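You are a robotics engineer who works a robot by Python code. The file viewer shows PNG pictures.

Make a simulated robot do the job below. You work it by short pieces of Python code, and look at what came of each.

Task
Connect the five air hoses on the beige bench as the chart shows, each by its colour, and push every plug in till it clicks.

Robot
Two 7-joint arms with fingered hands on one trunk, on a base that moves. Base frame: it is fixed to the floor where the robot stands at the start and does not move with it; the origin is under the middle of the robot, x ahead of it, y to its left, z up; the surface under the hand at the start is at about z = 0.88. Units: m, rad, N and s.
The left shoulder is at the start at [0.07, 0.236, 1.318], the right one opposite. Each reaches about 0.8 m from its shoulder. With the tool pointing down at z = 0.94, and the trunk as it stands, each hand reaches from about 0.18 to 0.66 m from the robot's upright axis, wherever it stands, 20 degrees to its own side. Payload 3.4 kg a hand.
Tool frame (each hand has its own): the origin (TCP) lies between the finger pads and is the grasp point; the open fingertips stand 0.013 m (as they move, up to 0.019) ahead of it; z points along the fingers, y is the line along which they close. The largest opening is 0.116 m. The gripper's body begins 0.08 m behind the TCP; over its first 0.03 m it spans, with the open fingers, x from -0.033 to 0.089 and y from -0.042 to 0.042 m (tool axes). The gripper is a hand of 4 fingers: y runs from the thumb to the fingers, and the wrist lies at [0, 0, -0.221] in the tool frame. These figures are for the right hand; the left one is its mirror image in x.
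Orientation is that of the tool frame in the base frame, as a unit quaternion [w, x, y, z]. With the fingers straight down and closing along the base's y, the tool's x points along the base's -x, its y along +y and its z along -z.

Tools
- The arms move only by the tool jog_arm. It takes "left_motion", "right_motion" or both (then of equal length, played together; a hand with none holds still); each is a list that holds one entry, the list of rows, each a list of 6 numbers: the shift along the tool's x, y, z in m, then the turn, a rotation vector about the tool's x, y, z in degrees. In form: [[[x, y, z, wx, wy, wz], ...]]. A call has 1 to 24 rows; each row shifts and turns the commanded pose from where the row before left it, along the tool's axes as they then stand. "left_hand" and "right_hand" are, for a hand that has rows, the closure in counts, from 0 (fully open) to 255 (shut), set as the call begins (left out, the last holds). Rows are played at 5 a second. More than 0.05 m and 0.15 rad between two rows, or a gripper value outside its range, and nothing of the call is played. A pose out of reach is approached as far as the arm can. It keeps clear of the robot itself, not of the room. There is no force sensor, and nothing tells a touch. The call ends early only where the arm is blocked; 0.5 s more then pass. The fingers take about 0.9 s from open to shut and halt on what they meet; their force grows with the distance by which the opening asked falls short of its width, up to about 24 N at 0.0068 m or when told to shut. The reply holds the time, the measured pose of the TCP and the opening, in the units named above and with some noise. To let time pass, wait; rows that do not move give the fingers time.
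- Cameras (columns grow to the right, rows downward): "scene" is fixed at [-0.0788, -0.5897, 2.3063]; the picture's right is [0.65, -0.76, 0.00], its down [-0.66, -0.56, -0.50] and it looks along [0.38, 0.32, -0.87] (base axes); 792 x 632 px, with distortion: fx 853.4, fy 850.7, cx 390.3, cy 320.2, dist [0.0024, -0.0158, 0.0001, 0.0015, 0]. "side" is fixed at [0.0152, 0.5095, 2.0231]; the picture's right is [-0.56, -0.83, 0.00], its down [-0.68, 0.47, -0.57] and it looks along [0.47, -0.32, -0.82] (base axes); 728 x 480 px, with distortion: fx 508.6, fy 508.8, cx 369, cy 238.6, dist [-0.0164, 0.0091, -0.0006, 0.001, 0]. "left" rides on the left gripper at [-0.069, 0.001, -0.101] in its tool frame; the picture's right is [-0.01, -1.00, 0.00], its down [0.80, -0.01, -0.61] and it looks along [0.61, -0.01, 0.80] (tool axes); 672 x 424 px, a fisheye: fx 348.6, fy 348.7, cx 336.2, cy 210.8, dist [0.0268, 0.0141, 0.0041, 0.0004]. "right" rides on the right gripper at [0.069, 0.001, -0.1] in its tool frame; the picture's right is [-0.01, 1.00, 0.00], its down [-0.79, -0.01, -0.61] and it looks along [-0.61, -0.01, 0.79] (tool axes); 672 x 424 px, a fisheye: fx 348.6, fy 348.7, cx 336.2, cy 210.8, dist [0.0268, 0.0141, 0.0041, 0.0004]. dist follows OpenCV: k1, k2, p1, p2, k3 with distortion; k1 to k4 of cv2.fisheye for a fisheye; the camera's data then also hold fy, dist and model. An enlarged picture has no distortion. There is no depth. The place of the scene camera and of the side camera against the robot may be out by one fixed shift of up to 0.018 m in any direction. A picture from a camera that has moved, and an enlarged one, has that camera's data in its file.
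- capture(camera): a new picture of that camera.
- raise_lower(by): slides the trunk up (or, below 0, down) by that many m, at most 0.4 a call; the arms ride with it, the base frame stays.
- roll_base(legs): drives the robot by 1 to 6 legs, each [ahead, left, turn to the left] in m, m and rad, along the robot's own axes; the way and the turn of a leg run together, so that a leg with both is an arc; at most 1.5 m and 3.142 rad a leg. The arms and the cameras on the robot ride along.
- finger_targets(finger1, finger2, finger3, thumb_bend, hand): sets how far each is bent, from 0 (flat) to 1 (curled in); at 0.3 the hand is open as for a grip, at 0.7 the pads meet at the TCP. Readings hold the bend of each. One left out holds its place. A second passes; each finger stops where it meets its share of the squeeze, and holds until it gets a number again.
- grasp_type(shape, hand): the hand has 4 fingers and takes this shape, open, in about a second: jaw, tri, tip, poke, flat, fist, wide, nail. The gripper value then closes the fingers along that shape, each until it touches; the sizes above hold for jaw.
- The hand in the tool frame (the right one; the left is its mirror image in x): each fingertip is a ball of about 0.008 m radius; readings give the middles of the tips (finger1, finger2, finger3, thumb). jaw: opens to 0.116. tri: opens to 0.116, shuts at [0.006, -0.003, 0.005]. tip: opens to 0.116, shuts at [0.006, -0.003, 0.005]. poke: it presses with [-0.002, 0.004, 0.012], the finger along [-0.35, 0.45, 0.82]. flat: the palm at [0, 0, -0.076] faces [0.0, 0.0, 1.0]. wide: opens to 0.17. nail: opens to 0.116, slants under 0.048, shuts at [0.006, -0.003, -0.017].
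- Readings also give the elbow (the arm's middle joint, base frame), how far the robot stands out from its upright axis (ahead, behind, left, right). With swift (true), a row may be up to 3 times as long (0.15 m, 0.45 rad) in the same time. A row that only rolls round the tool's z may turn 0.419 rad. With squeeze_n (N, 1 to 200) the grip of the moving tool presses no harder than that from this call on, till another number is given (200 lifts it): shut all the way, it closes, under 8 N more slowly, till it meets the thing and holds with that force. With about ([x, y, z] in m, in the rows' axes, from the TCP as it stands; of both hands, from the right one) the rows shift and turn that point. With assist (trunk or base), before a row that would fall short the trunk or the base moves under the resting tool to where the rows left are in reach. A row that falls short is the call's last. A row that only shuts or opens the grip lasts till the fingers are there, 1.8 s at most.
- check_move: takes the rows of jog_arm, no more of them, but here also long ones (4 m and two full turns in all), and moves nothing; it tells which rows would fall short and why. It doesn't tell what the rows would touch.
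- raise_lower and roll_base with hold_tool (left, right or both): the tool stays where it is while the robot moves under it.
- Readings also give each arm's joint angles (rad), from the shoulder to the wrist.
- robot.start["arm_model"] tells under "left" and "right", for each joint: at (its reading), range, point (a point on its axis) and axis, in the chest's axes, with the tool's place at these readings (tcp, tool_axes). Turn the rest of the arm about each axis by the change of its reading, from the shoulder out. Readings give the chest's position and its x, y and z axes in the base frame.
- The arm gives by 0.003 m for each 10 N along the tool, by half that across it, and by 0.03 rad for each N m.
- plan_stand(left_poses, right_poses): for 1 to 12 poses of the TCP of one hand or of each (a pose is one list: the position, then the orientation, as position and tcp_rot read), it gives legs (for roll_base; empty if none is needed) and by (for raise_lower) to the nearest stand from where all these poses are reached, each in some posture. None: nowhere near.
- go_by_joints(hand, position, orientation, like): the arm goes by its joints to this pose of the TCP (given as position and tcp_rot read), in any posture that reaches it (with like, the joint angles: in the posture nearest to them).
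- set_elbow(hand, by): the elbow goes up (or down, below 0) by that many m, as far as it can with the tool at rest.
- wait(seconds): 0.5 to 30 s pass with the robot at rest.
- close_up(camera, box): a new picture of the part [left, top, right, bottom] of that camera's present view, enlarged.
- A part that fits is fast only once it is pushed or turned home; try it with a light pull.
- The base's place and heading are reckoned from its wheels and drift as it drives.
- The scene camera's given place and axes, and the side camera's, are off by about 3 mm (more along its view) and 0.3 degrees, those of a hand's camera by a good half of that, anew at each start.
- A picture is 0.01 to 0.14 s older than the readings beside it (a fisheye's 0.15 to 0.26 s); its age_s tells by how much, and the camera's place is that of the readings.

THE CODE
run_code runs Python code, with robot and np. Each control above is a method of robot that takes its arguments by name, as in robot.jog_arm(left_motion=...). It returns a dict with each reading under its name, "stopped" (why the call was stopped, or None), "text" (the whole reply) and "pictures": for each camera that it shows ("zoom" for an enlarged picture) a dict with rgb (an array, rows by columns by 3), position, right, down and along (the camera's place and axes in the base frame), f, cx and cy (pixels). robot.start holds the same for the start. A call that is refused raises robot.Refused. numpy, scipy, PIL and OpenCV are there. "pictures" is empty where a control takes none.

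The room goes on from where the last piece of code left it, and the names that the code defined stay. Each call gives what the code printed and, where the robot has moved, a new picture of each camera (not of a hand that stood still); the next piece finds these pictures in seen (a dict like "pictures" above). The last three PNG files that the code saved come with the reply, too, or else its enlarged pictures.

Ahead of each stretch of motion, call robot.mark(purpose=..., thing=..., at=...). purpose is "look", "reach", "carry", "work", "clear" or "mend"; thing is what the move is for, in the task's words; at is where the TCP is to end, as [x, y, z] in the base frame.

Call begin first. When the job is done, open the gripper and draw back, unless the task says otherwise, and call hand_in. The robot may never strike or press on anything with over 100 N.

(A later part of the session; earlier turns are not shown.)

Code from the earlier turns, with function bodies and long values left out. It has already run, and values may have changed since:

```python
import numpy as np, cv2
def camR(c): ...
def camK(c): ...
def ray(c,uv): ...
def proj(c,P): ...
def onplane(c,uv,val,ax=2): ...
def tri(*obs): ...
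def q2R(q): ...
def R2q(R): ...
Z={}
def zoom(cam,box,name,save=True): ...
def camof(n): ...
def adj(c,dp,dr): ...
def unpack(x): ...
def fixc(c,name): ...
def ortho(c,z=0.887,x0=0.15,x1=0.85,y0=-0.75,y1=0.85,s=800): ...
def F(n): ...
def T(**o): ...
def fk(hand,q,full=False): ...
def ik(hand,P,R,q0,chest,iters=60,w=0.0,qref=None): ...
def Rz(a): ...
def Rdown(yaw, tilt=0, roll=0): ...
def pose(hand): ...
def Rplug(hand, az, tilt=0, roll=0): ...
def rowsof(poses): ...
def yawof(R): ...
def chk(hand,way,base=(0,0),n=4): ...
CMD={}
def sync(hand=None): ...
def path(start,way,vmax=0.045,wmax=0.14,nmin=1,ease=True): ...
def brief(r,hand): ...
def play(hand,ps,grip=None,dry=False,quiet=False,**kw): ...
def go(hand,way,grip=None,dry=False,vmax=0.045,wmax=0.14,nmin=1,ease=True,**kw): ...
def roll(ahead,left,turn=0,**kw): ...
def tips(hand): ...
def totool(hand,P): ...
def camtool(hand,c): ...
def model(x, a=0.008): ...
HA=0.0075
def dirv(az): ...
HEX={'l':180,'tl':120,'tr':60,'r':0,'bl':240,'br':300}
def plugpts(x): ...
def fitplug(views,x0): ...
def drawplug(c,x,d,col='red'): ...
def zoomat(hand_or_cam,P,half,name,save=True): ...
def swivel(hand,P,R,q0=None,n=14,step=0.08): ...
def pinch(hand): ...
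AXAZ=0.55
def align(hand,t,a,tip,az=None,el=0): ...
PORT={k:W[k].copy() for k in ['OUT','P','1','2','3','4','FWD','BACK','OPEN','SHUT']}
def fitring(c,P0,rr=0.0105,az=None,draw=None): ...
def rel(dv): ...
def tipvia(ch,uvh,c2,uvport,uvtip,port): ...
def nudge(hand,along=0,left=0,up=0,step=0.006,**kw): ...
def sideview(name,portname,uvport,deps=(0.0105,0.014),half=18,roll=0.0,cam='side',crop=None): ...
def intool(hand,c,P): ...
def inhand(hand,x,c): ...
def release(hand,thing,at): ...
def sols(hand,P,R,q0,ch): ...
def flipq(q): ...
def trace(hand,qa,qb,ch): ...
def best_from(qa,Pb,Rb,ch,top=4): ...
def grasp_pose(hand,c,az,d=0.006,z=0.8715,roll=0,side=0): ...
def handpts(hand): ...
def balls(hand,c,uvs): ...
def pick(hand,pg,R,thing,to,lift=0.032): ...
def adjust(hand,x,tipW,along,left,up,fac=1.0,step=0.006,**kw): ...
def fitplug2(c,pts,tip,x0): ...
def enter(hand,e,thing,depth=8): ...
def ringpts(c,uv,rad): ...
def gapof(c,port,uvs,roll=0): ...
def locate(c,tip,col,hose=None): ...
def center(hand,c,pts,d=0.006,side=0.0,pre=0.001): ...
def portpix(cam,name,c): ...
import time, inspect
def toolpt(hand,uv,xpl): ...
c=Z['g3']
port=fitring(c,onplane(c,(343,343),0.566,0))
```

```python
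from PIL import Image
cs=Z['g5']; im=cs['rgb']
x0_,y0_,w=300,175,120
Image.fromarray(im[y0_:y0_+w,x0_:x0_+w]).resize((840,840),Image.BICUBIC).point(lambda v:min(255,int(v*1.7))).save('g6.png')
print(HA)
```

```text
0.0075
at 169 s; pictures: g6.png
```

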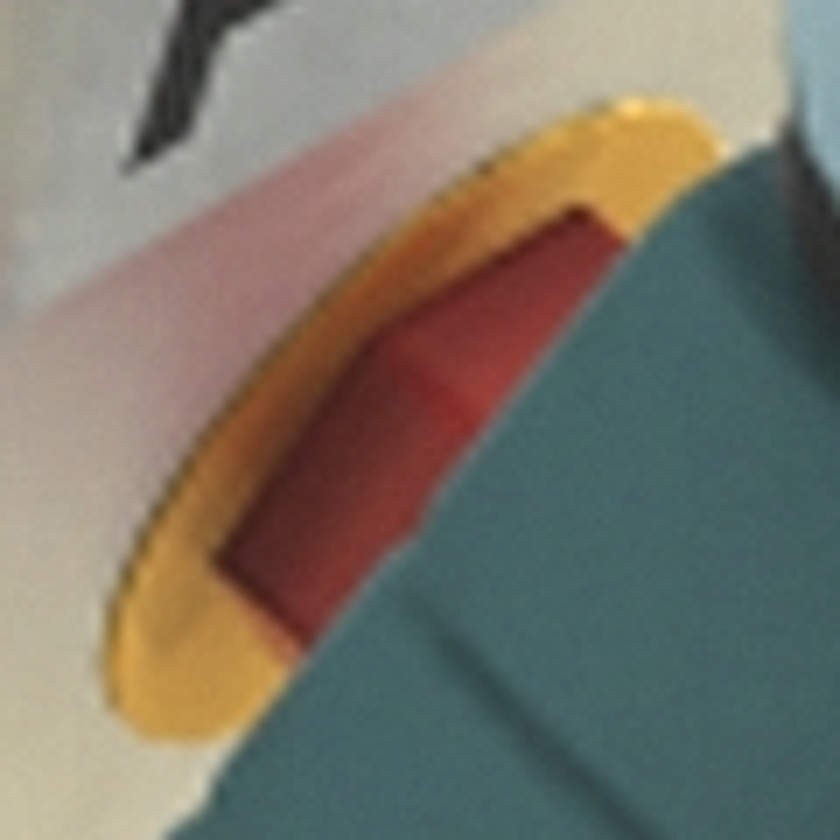

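```python
from scipy.optimize import least_squares
AX=dirv(AXAZ); LF=np.cross([0,0,1],AX); UP=np.array([0,0,1.])
def ringfit(c,uvs,P0):
    # shift P0 across the view so the ring's rim passes through the pixels
    def res(x):
        P=P0+x[0]*np.array(c['right'])+x[1]*np.array(c['down'])
        a=np.linspace(0,2*np.pi,720)
        Q=np.array([proj(c,P+0.0105*(np.cos(t)*LF+np.sin(t)*UP)) for t in a])
        return [np.min(np.linalg.norm(Q-u,axis=1)) for u in uvs]
    best=None
    uvs=np.array(uvs,float)
    d0=(uvs.max(0)+uvs.min(0))/2-proj(c,P0); s=np.linalg.norm(P0-np.array(c['position']))/c['f']
    r=least_squares(res,d0*s,diff_step=None,x_scale=1e-3,method='lm')
    return P0+r.x[0]*np.array(c['right'])+r.x[1]*np.array(c['down']), np.round(r.fun,1)
def depthfit(views):
    # views: (cam, ring centre, {corner:uv}); unknown: along,left,up,roll of the hex's front face
    def res(x):
        out=[]
        for c,P,pts in views:
            s=np.linalg.norm(P-np.array(c['position']))/c['f']*1000
            for k,uv in pts.items():
                a=np.radians(HEX[k])+x[3]
                Q=P+(x[0]*AX+x[1]*LF+x[2]*UP)/1000+HA*(np.cos(a)*LF+np.sin(a)*UP)
                out+=list((proj(c,Q)-np.array(uv))*s)
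        return out
    r=least_squares(res,[0,0,0,0.]); return r.x.round(2), np.round(r.fun,2)
cs=fixc(Z['g5'],'side')
f=lambda uv:(300+(uv[0]+0.5)/7-0.5,175+(uv[1]+0.5)/7-0.5)
Ps,rs=ringfit(cs,[f(u) for u in [(640,100),(560,125),(480,170),(400,227),(320,300),(250,380),(187,467),(137,556),(110,640),(113,705),(160,742),(215,738),(700,122)]],PORT['FWD']); print(Ps,rs)
ch_=Z['g1']
Ph,rh=ringfit(ch_,[(140,350),(147,395),(170,440),(215,482),(270,508),(327,516),(390,506),(445,479),(488,435),(512,370),(505,305),(475,250),(165,277)],port); print(Ph,rh)
print(depthfit([(cs,Ps,dict(tl=f((582,205)),tr=f((378,333)),r=f((213,560)))),(ch_,Ph,dict(tl=(255,444),tr=(395,441),l=(188,337),r=(455,333)))]))
```

```text
[ 0.5674 -0.3168  0.9386] [0.3 0.1 0.  0.2 0.2 0.1 0.3 0.2 0.3 0.1 0.2 0.1 1. ]
[ 0.5662 -0.315   0.9398] [1.  0.7 0.2 1.1 0.8 0.8 0.8 0.3 0.3 0.7 1.4 0.6 3.4]
(array([-0.27, -0.27, -0.21, -0.02]), array([ 0.14, -0.09, -0.16,  0.01,  0.05,  0.05,  0.03, -0.09, -0.11, -0.05,  0.09,  0.08,  0.02,  0.05]))
at 169 s; pictures: none, as the robot has not moved
```

```python
P=onplane(fixc(seen['side'],'side'),(436,286),0.886); print(P)
zoomat('side',P+[0,-0.03,0],45,'g5'); 
```

```text
[0.4319 0.01   0.886 ]
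at 169 s; pictures: g5.png
```

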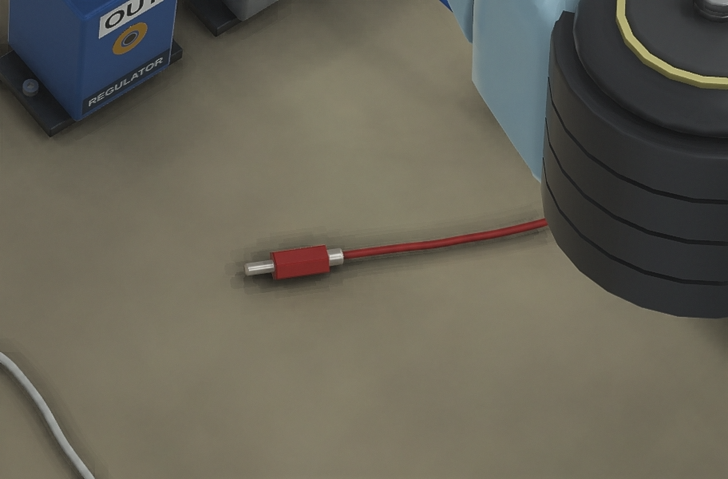

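```python
cen,az=locate(fixc(Z['g5'],'side'),(245,269),(343,256))
print([onplane(fixc(Z['g5'],'side'),u,0.884).round(4) for u in [(400,249),(450,241),(545,222)]])
pb,Rb=grasp_pose('left',cen+[0,0.001,0],az,d=0.006); print(pb)
p0,R0=CMD['left']
way=[(p0+[0,0,0.03],R0),(np.array([0.505,-0.28,1.0]),Rplug('left',5)),(np.array([0.485,-0.12,1.0]),Rplug('left',38)),(pb+[0.02,-0.005,0.075],Rplug('left',az-4)),(pb+[0,0,0.034],Rb)]
print(go('left',way+[(pb,Rb)],dry=True))
```

```text
centre [0.4401 0.0128 0.886 ] az 64.0 len 0.0483
[array([ 0.419, -0.032,  0.884]), array([ 0.4087, -0.0549,  0.884 ]), array([ 0.3905, -0.1   ,  0.884 ])]
[ 0.4234 -0.0203  0.8715]
12 rows: every row is in reach
every row is in reach
left fingertips at the last pose, as now bent (base frame): [[0.421, -0.041, 0.886], [0.436, -0.006, 0.886], [0.425, 0.0, 0.886], [0.409, -0.035, 0.886]]
at 169 s; pictures: scene, side
```

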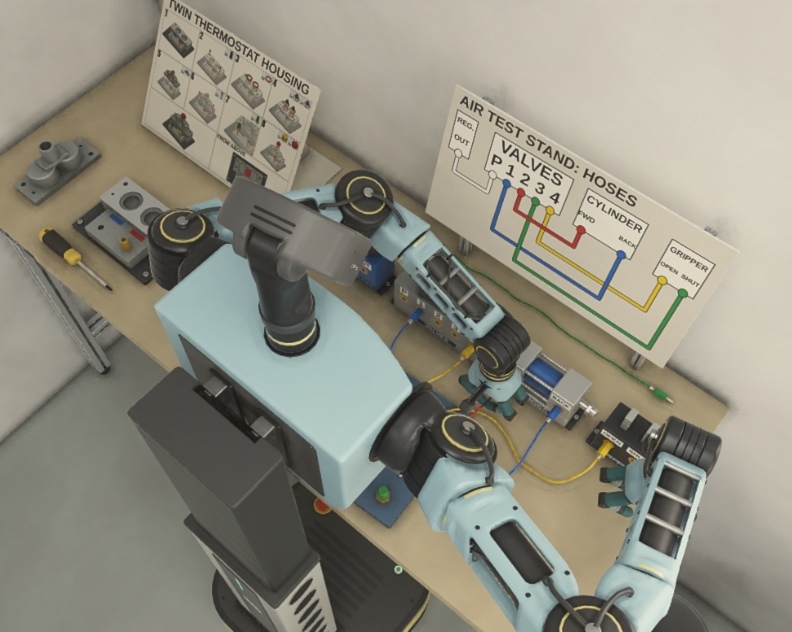

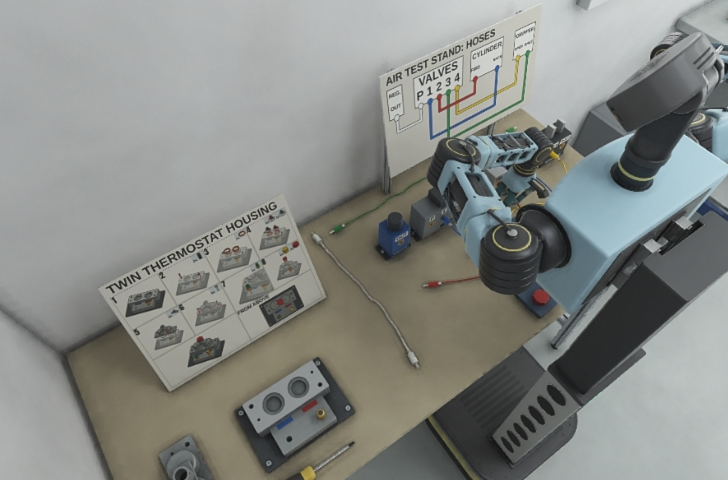

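```python
release('left','red hose at FWD',[0.513,-0.316,0.955])
robot.mark(purpose="reach", thing="second red plug", at=list(map(float,pb)))
go('left',way)
time.sleep(0.7)
c=zoom('left',[255,150,415,310],'g2'); zoomat('scene',PORT['FWD']-[0.012,0,0],28,'g4')
```

```text
gap 0.0219
left t 173.2 stopped None p [ 0.4219 -0.0191  0.9028] err mm [-1.5  1.2 -2.7] rot err [-0.26 -0.02  0.05] gap 0.022
   q [1.384, 0.812, -2.197, 2.344, 0.895, -1.154, 1.271] elbow [0.4382, 0.2537, 1.2619] chest [0.1716, -0.1665, 1.3168]
at 173 s; pictures: scene, left, side, g2.png, g4.png
```

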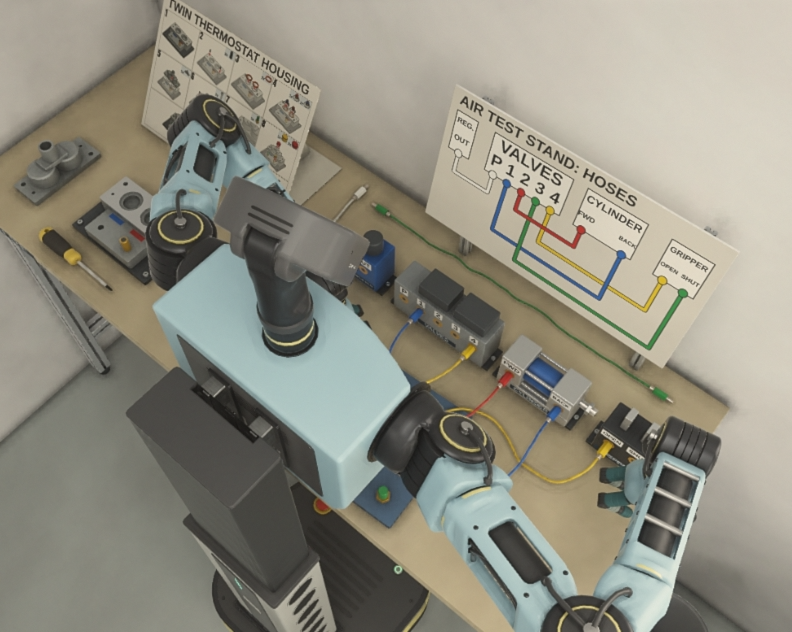

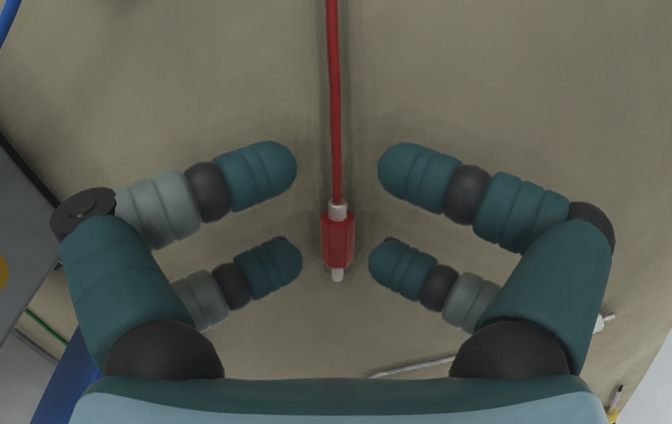

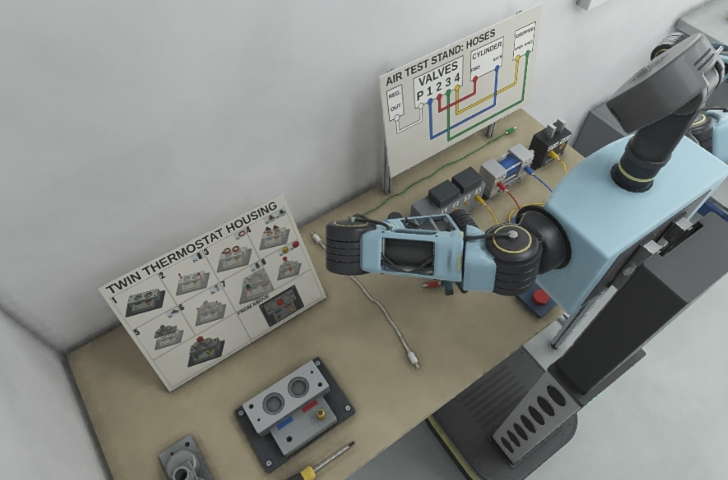

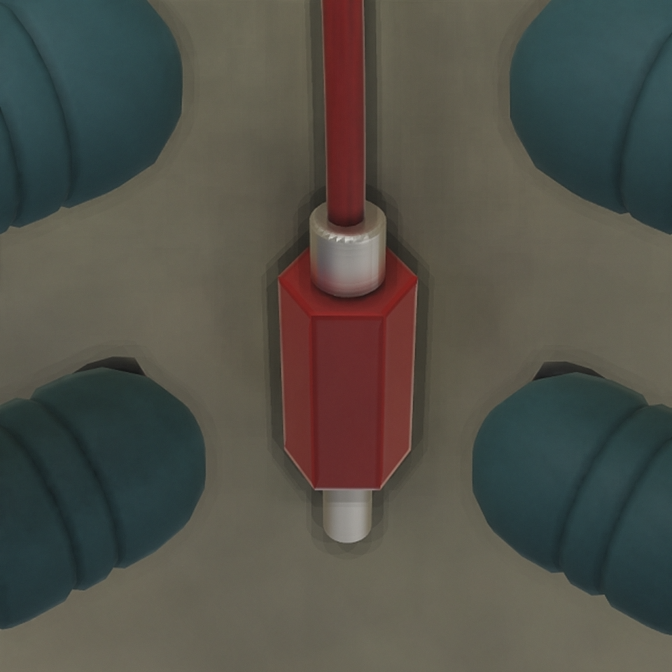

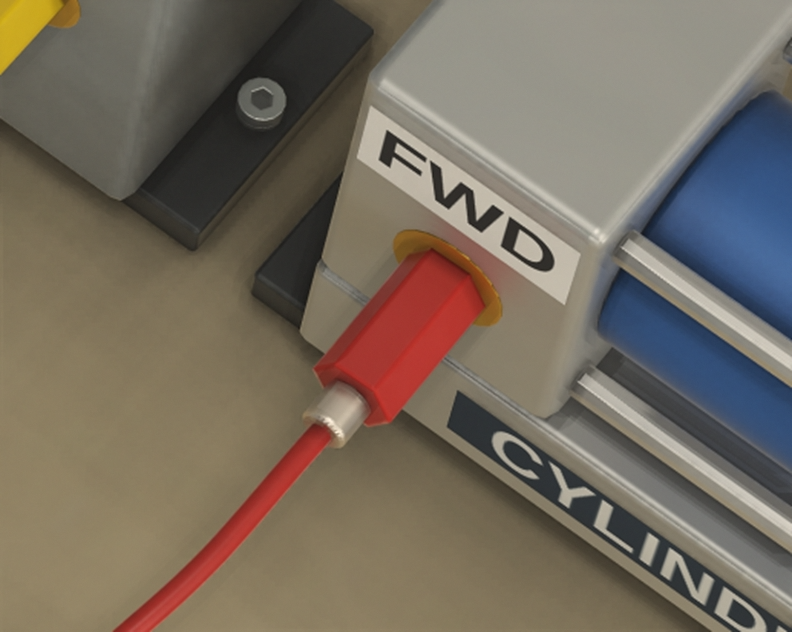

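```python
pts=dict(rl=(279,279),rr=(417,278),rtl=(313,316),rtr=(385,316),fl=(285,449),ftl=(316,489),ftr=(379,488),fr=(410,448))
pg,R=center('left',Z['g2'],pts,d=0.006,side=0); print(pg, CMD['left'][0], pose('left')[0])
assert 0.869<pg[2]<0.877
c=pick('left',pg+[0,0,-0.0005],R,'red plug to port 2',[0.505,-0.153,0.925])
```

```text
plug [0.4385 0.0157 0.8836] ypr [64.5119 -0.2331 -0.7014] res 1.1
size [ 0.0393 -0.0007  0.0187] plane [ 0.0371 -0.0007  0.0163]
shift [ 0.0002 -0.001   0.032 ]
[ 0.4226 -0.0197  0.8735] [ 0.4234 -0.0203  0.9055] [ 0.4219 -0.0191  0.9028]
left t 174.2 stopped None p [ 0.4203 -0.0215  0.8721] err mm [-2.3 -1.8 -0.9] rot err [-0.22  0.13  0.05] gap 0.0221
   q [1.306, 0.773, -2.213, 2.255, 0.831, -1.108, 1.274] elbow [0.4392, 0.2482, 1.2438] chest [0.1717, -0.1666, 1.3168]
shut [[-0.0188, 0.0082, -0.0164], [0.0194, 0.0086, -0.0173], [0.0186, -0.009, -0.0176], [-0.0194, -0.0068, -0.017]]
left t 176.5 stopped None p [ 0.4202 -0.0192  0.9026] err mm [-2.4  0.5 -2.4] rot err [-0.19 -0.12  0.05] gap 0.0002
   q [1.388, 0.815, -2.203, 2.346, 0.894, -1.15, 1.271] elbow [0.4397, 0.2546, 1.2658] chest [0.1717, -0.1665, 1.3165]
[[-0.0188, 0.0082, -0.0164], [0.0193, 0.0082, -0.0157], [0.0187, -0.0074, -0.0157], [-0.0187, -0.0051, -0.0175]]
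at 176 s; pictures: scene, left, side, g3.png
```

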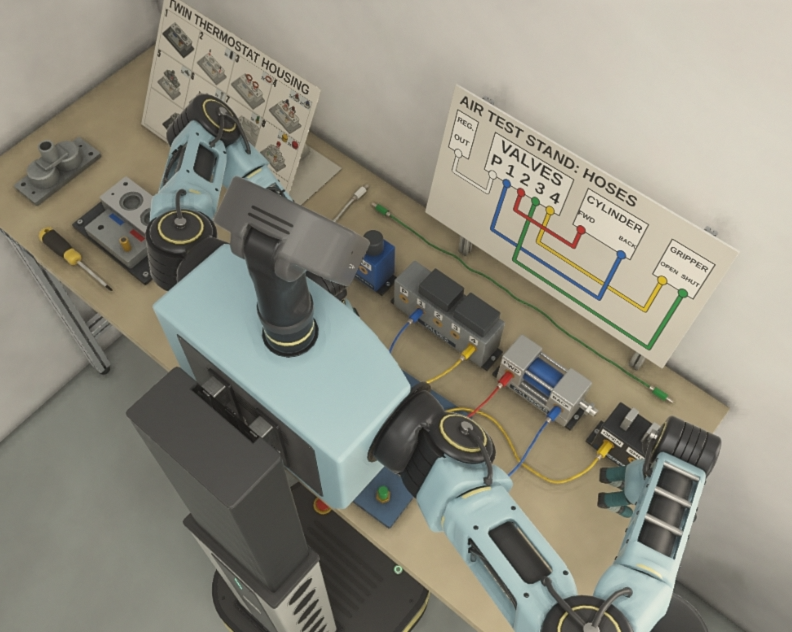

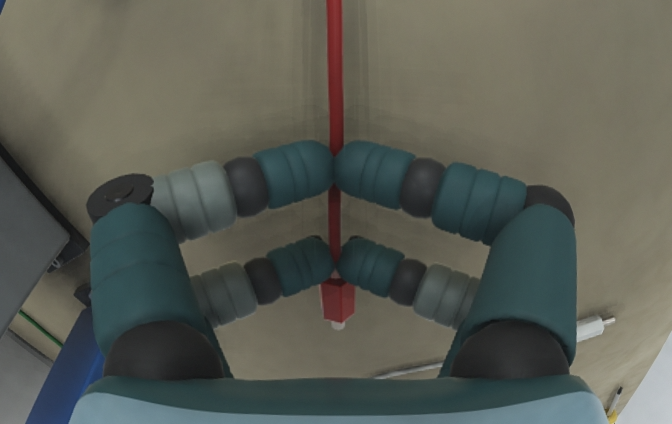

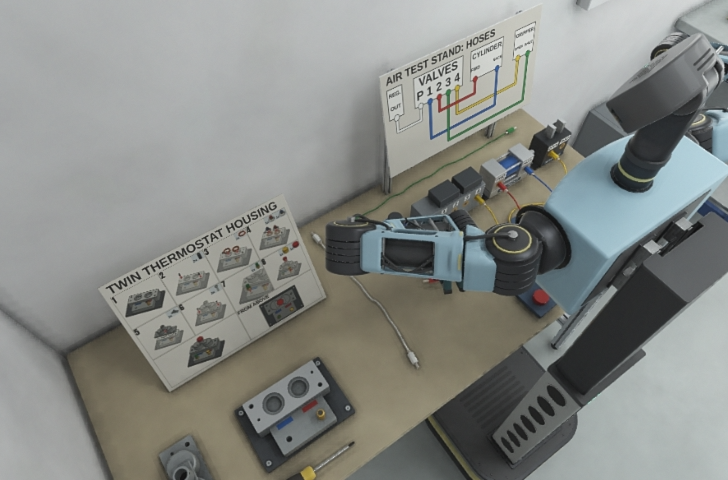

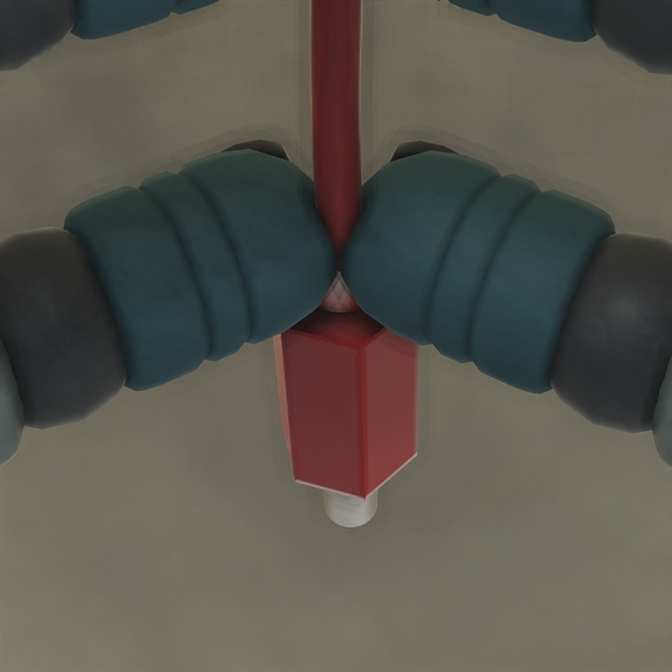

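```python
c=Z['g3']; p1,R1=pose('left')
pts=dict(rtl=(283,332),rtr=(362,347),ftl=(295,481),ftr=(365,497),fr=(418,454))
x0=np.array([*(p1+R1@[0.038,0,-0.014]),np.radians(64),0,0.2])
x4=fitplug([(c,pts)],x0)
t_,a_=inhand('left',x4,c); print(t_,a_)
print('tip px',proj(c,p1+R1@t_))
```

```text
plug [0.4383 0.0161 0.9151] ypr [65.9844  4.7894 16.2974] res 1.7
[ 0.0661 -0.0016 -0.01  ] [ 0.9961 -0.0346  0.0813]
tip px [364.0639 498.2863]
at 176 s; pictures: none, as the robot has not moved
```

```python
tipW=p1+R1@t_
o=np.array(c['position']); rng=np.linalg.norm(tipW-o)
q=onplane(c,(350,502),tipW[2]); tipW=o+(q-o)/np.linalg.norm(q-o)*rng
x4=fitplug2(c,pts,tipW,x4); t_,a_=inhand('left',x4,c); print(t_,a_)
a2=a_.copy(); a2[2]*=0.7; a2/=np.linalg.norm(a2); t2=t_+[0,0,-0.001]
tgt=PORT['2']+[-0.001,0.001,0.001]-0.012*dirv(AXAZ)
pp,RR=align('left',t2,a2,tgt); print(pp)
way=[(np.array([0.44,-0.03,0.96]),Rplug('left',58)),(np.array([0.475,-0.10,1.025]),Rplug('left',28)),(pp+[-0.004,0.003,0.065],RR),(pp,RR)]
s=go('left',way,dry=True); print(s)
if 'every' in s:
    go('left',way)
    time.sleep(0.8)
    c=zoom('left',[255,230,415,390],'g3'); zoomat('scene',PORT['2']-[0.012,0,0],28,'g4'); zoomat('side',PORT['2']-[0.012,0,0],18,'g5')
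```

```text
plug [0.4383 0.016  0.9152] ypr [65.968   4.8438 16.2998] res 1.7
[ 0.066  -0.0016 -0.01  ] [ 0.996  -0.0343  0.0822]
[ 0.4878 -0.1526  0.9247]
12 rows: every row is in reach
every row is in reach
left fingertips at the last pose, as now bent (base frame): [[0.467, -0.159, 0.939], [0.505, -0.16, 0.94], [0.505, -0.144, 0.94], [0.467, -0.146, 0.939]]
left t 179.4 stopped None p [ 0.4868 -0.1511  0.9225] err mm [-1.   1.5 -2.2] rot err [-0.25  0.1   0.15] gap 0.0002
   q [1.492, 0.274, -2.075, 1.986, 1.203, -1.138, 0.237] elbow [0.5078, 0.1207, 1.2791] chest [0.1713, -0.1667, 1.317]
at 181 s; pictures: scene, left, side, g3.png, g4.png, g5.png
```

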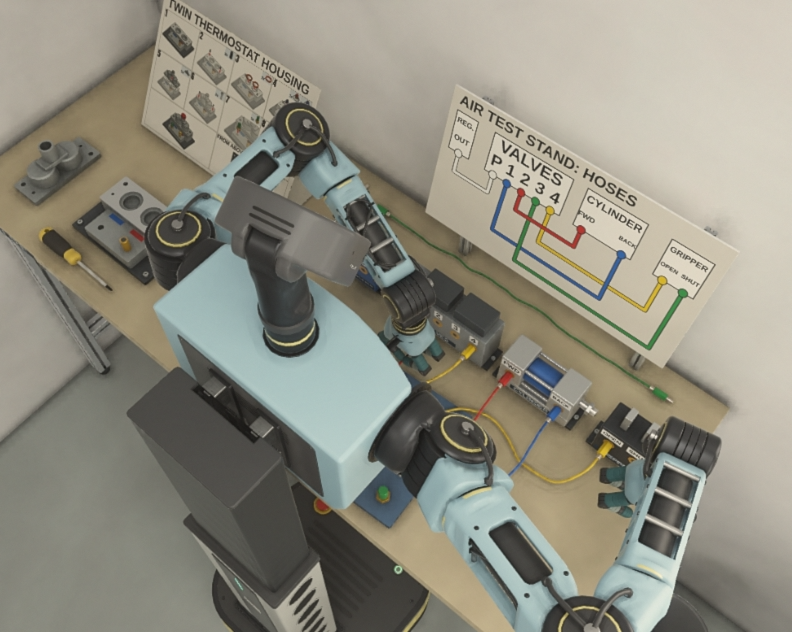

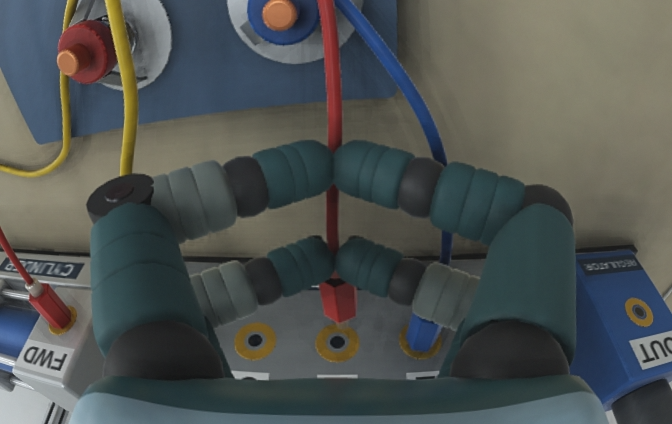

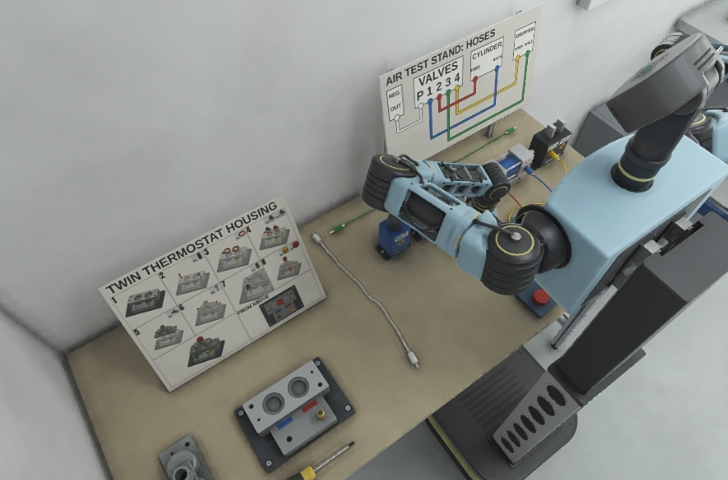

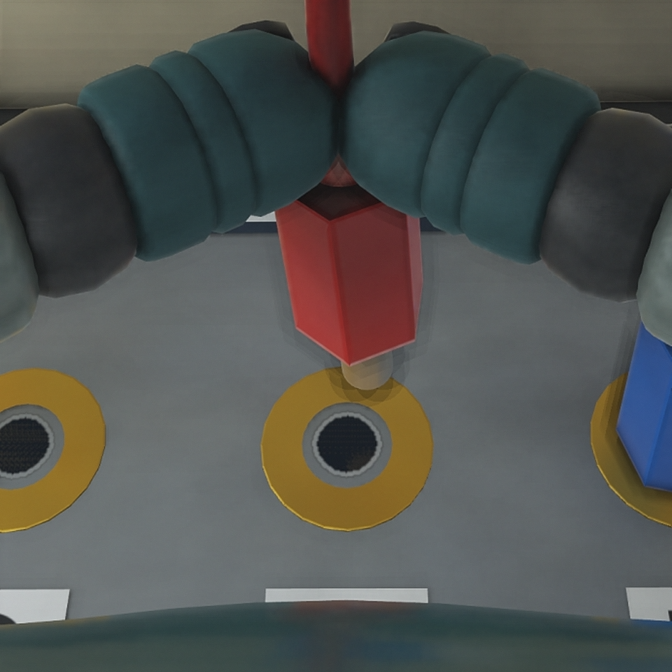

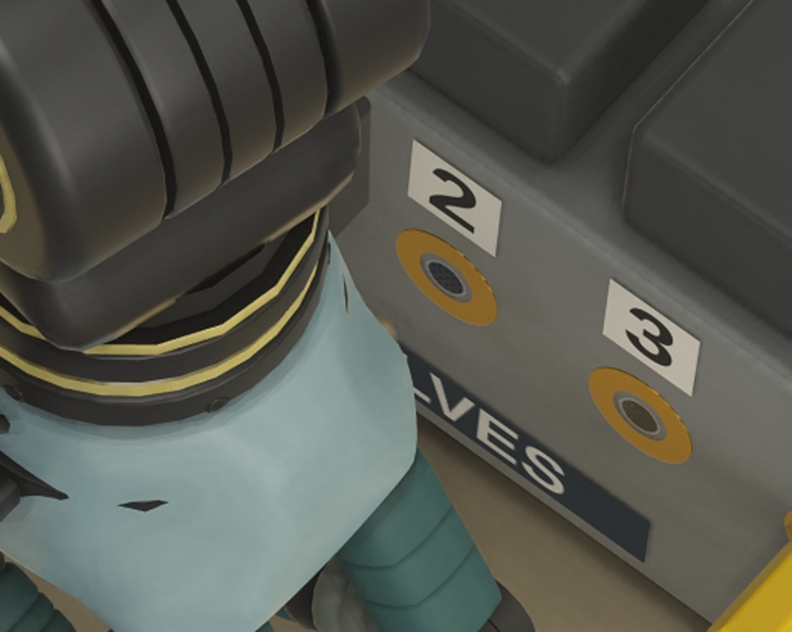

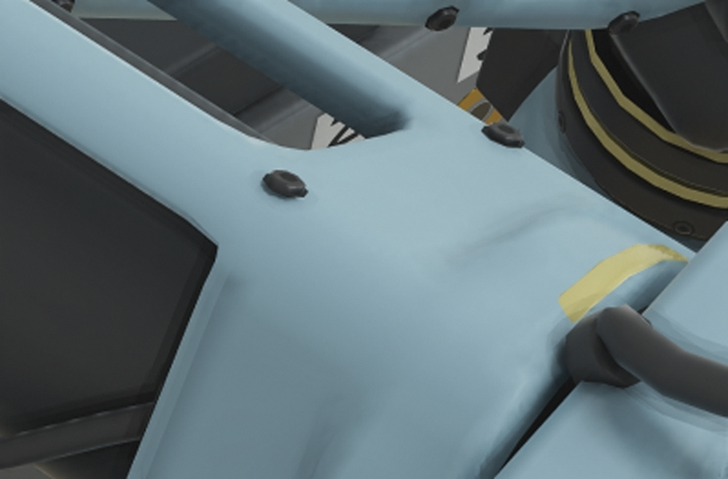

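```python
c=Z['g3']; p1,R1=pose('left')
port=fitring(c,onplane(c,(347,446),0.5655,0)); print('port',port)
pts=dict(rtl=(278,211),rtr=(331,221),ftl=(297,326),ftr=(351,365),fr=(415,339),fbr=(423,287))
x0=np.array([*(p1+R1@[0.038,0,-0.014]),0,0,0.55])
xa=fitplug([(c,pts)],x0); t_,a_=inhand('left',xa,c); print(t_,a_, 'tip px',proj(c,p1+R1@t_), 'e',rel(p1+R1@t_-port))
tp=tipvia(c,(367,366),fixc(Z['g4'],'scene'),(446,278),(383,335),port)
x5=fitplug2(c,pts,tp,xa)
Image.fromarray(Z['g4']['rgb'][260:380,340:460]).resize((720,720),Image.BICUBIC).point(lambda v:min(255,int(v*1.4))).save('g6.png')
```

```text
ring [ 0.5649 -0.1533  0.9404] inl 108 / 109 uv [346.4908 444.0786]
port [ 0.5649 -0.1533  0.9404]
plug [ 0.5387 -0.1525  0.9302] ypr [ 4.826   0.7145 38.0848] res 12.7
[ 0.0776 -0.0046 -0.0021] [ 0.992  -0.1062  0.0678] tip px [386.8282 356.3249] e [ -0.7   5.2 -11.5]
tip-port (along,left,up) mm [-13.7   2.3  -2.4] [0.0003, 0.0003]
plug [ 0.5257 -0.1524  0.939 ] ypr [ 3.2136  3.7808 37.3236] res 16.6
at 181 s; pictures: g6.png
```

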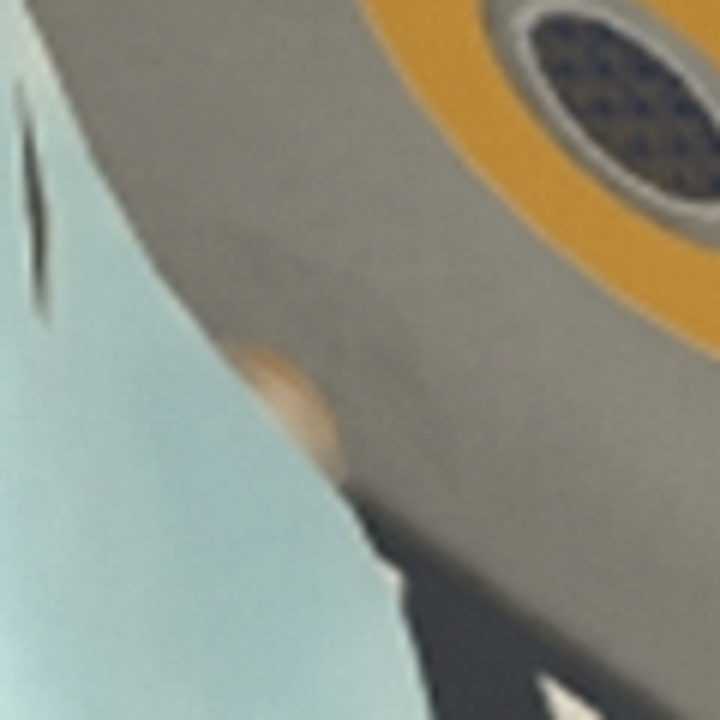

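```python
pts=dict(rtr=(331,221),ftl=(297,326),ftr=(351,365),fr=(415,339),fbr=(423,283))
xa=fitplug([(c,pts)],x0); t_,a_=inhand('left',xa,c); print(t_,a_, 'tip px',proj(c,p1+R1@t_), 'e',rel(p1+R1@t_-port))
tp=tipvia(c,(367,366),fixc(Z['g4'],'scene'),(446,278),(381,334),port)
x5=fitplug2(c,pts,tp,xa); print(inhand('left',x5,c))
```

```text
plug [ 0.528  -0.1523  0.9368] ypr [ 3.7023  1.0896 39.7829] res 1.6
[ 0.0673 -0.004  -0.0091] [ 0.9935 -0.0867  0.0745] tip px [386.1797 355.8319] e [-11.3   4.9  -5. ]
tip-port (along,left,up) mm [-14.    2.5  -2.2] [0.0001, 0.0001]
plug [ 0.5245 -0.1523  0.9391] ypr [ 3.3941  1.8564 39.6945] res 3.3
(array([ 0.0639, -0.0038, -0.0113]), array([ 0.9928, -0.0813,  0.0878]))
at 181 s; pictures: none, as the robot has not moved
```

```python
e=rel(tp-port)
adjust('left',x5,tp,-e[0]-3.0,-e[1],-e[2],fac=0.8)
time.sleep(0.7)
c=zoom('left',[255,230,415,390],'g3'); zoomat('scene',PORT['2']-[0.006,0,0],18,'g4')
```

```text
left t 184.4 stopped None p [ 0.4972 -0.1504  0.9243] err mm [-2.1  2.  -0.9] rot err [-0.34 -0.13  0.13] gap 0.0002
   q [1.503, 0.276, -2.082, 1.977, 1.182, -1.129, 0.197] elbow [0.5082, 0.1194, 1.285] chest [0.1715, -0.1667, 1.317]
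at 184 s; pictures: scene, left, side, g3.png, g4.png
```

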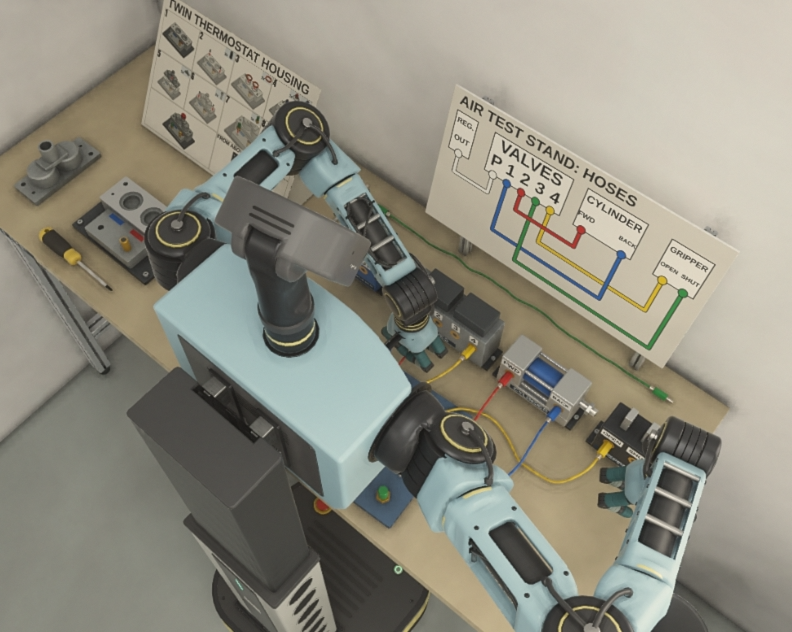

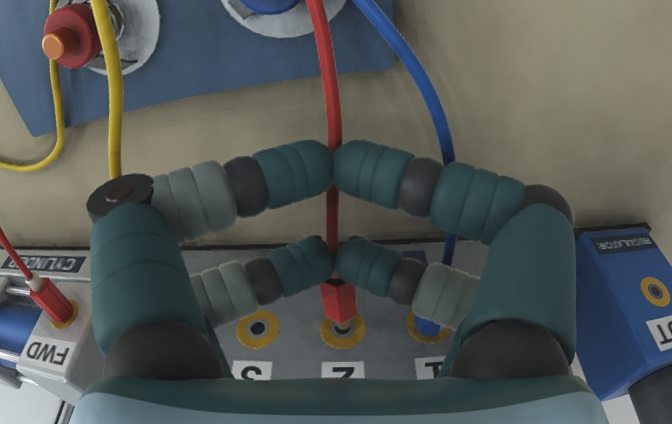

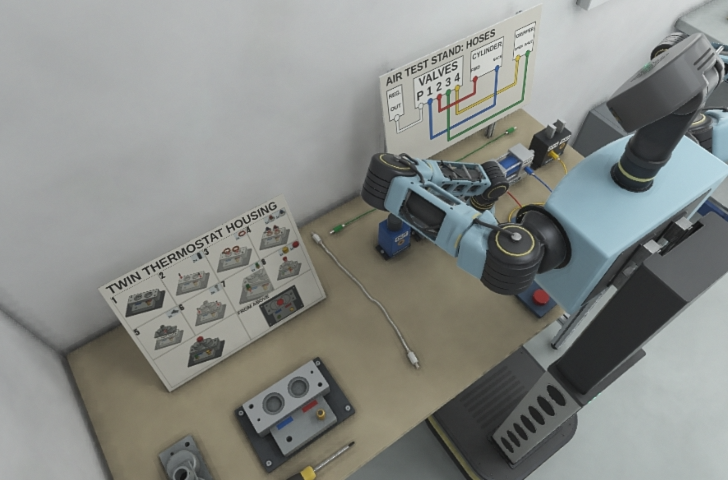

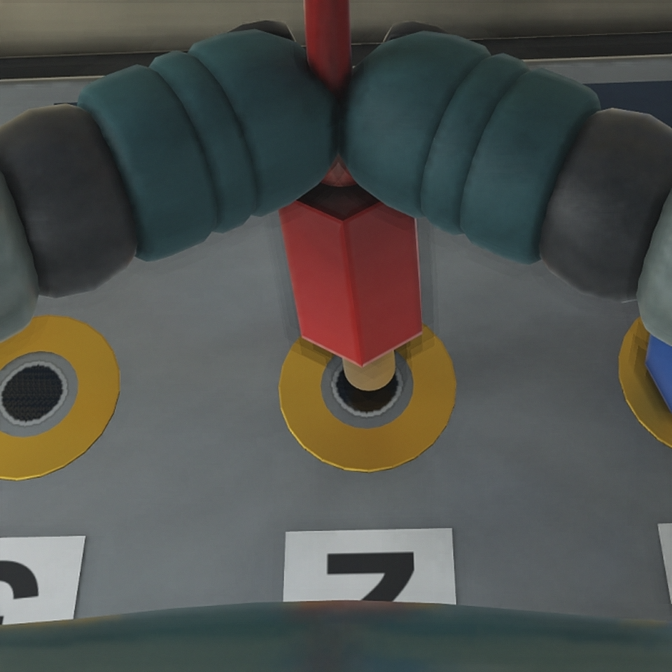

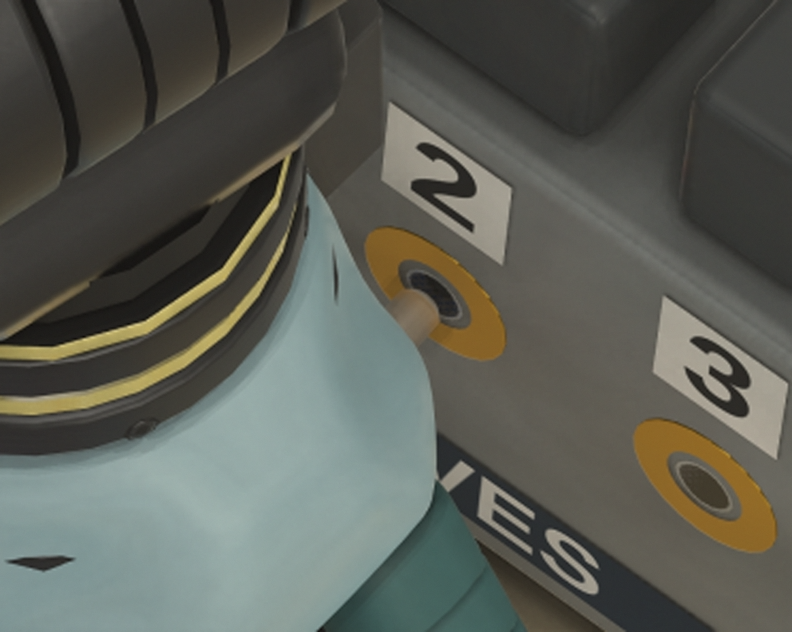

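```python
c=Z['g3']
port=fitring(c,onplane(c,(367,386),0.5649,0))
tp=tipvia(c,(370,367),fixc(Z['g4'],'scene'),(435,293),(419,308),port)
e=rel(tp-port); print('e',e)
if abs(e[1])<1.5 and abs(e[2])<1.5:
    enter('left',e*[1,1,0.8],'push red plug into port 2')
    time.sleep(0.5)
    c=zoom('left',[255,230,415,390],'g3'); zoomat('scene',PORT['2']-[0.006,0,0],18,'g4')
```

```text
ring [ 0.5649 -0.1533  0.9397] inl 89 / 101 uv [366.5264 384.3445]
tip-port (along,left,up) mm [-2.3  0.5 -0.9] [0.0, 0.0]
e [-2.3  0.5 -0.9]
left t 185.9 stopped None p [ 0.5078 -0.1503  0.9245] err mm [-1.8  2.5 -1.5] rot err [-0.34 -0.24  0.13] gap 0.0002
   q [1.506, 0.279, -2.073, 1.951, 1.199, -1.126, 0.161] elbow [0.5091, 0.1225, 1.2877] chest [0.1708, -0.1668, 1.317]
at 186 s; pictures: scene, left, side, g3.png, g4.png
```

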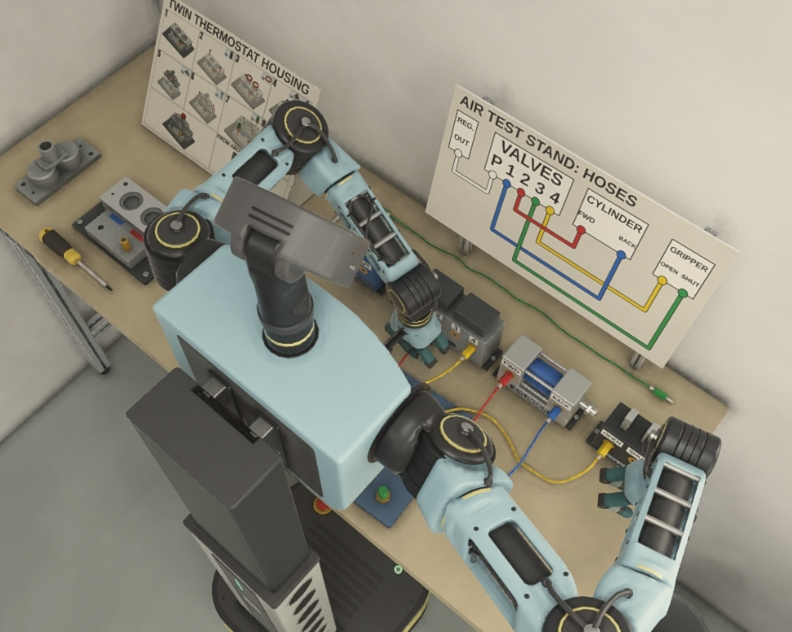

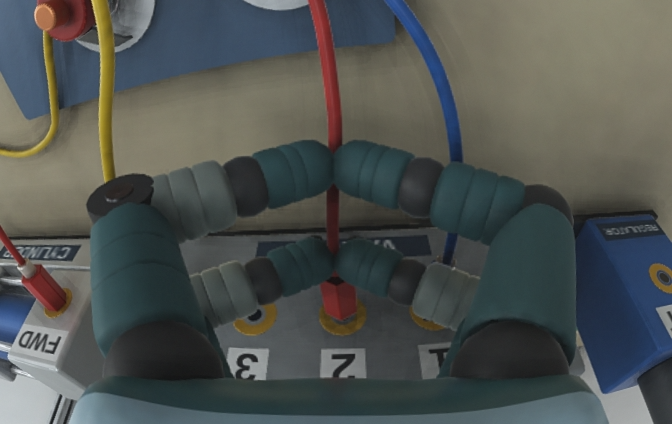

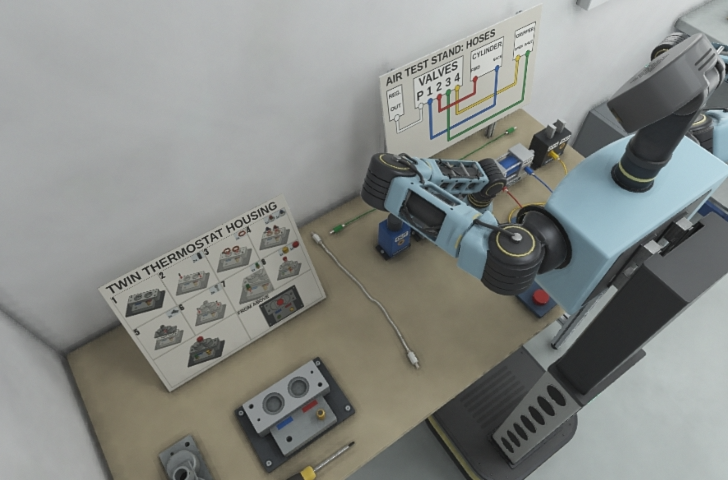

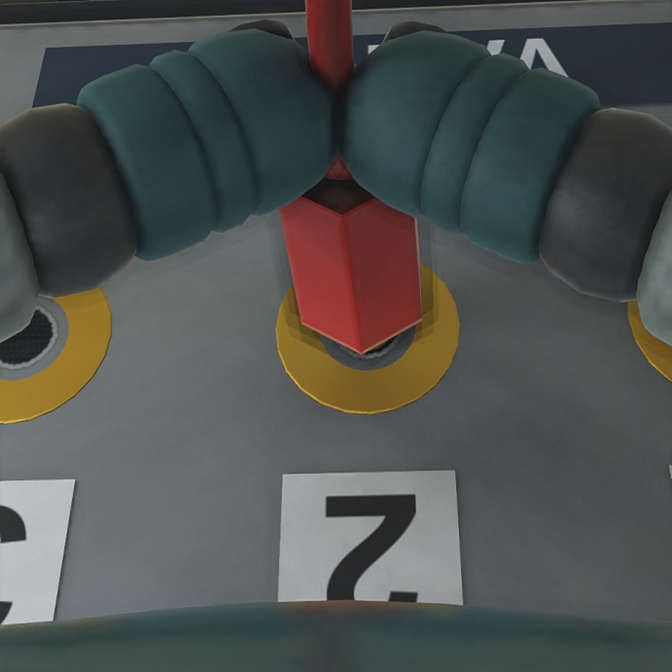

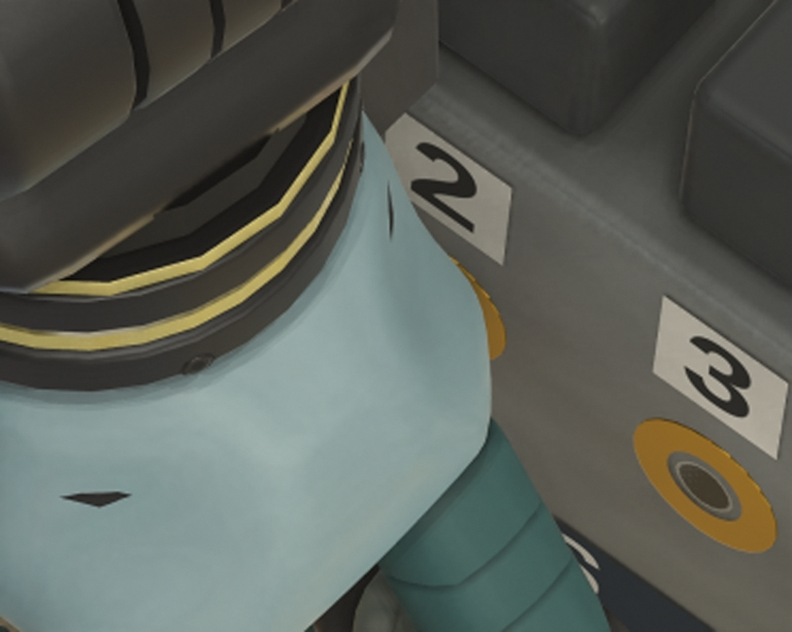

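```python
nudge('left',14.5,0,-1.2,step=0.0023,grip=255,squeeze_n=10)
time.sleep(0.5)
c=zoom('left',[255,230,415,390],'g3')
```

```text
left t 187.6 stopped None p [ 0.5154 -0.1502  0.9241] err mm [-8.7  2.5 -0.7] rot err [-0.34 -0.25  0.01] gap 0.0002
   q [1.503, 0.281, -2.07, 1.915, 1.215, -1.115, 0.12] elbow [0.5062, 0.1207, 1.2848] chest [0.1675, -0.1654, 1.317]
   tips [[-0.0186, 0.0062, -0.0168], [0.0193, 0.0077, -0.0171], [0.0187, -0.0059, -0.0181], [-0.0189, -0.0057, -0.0171]]
at 188 s; pictures: scene, right, left, side, g3.png
```

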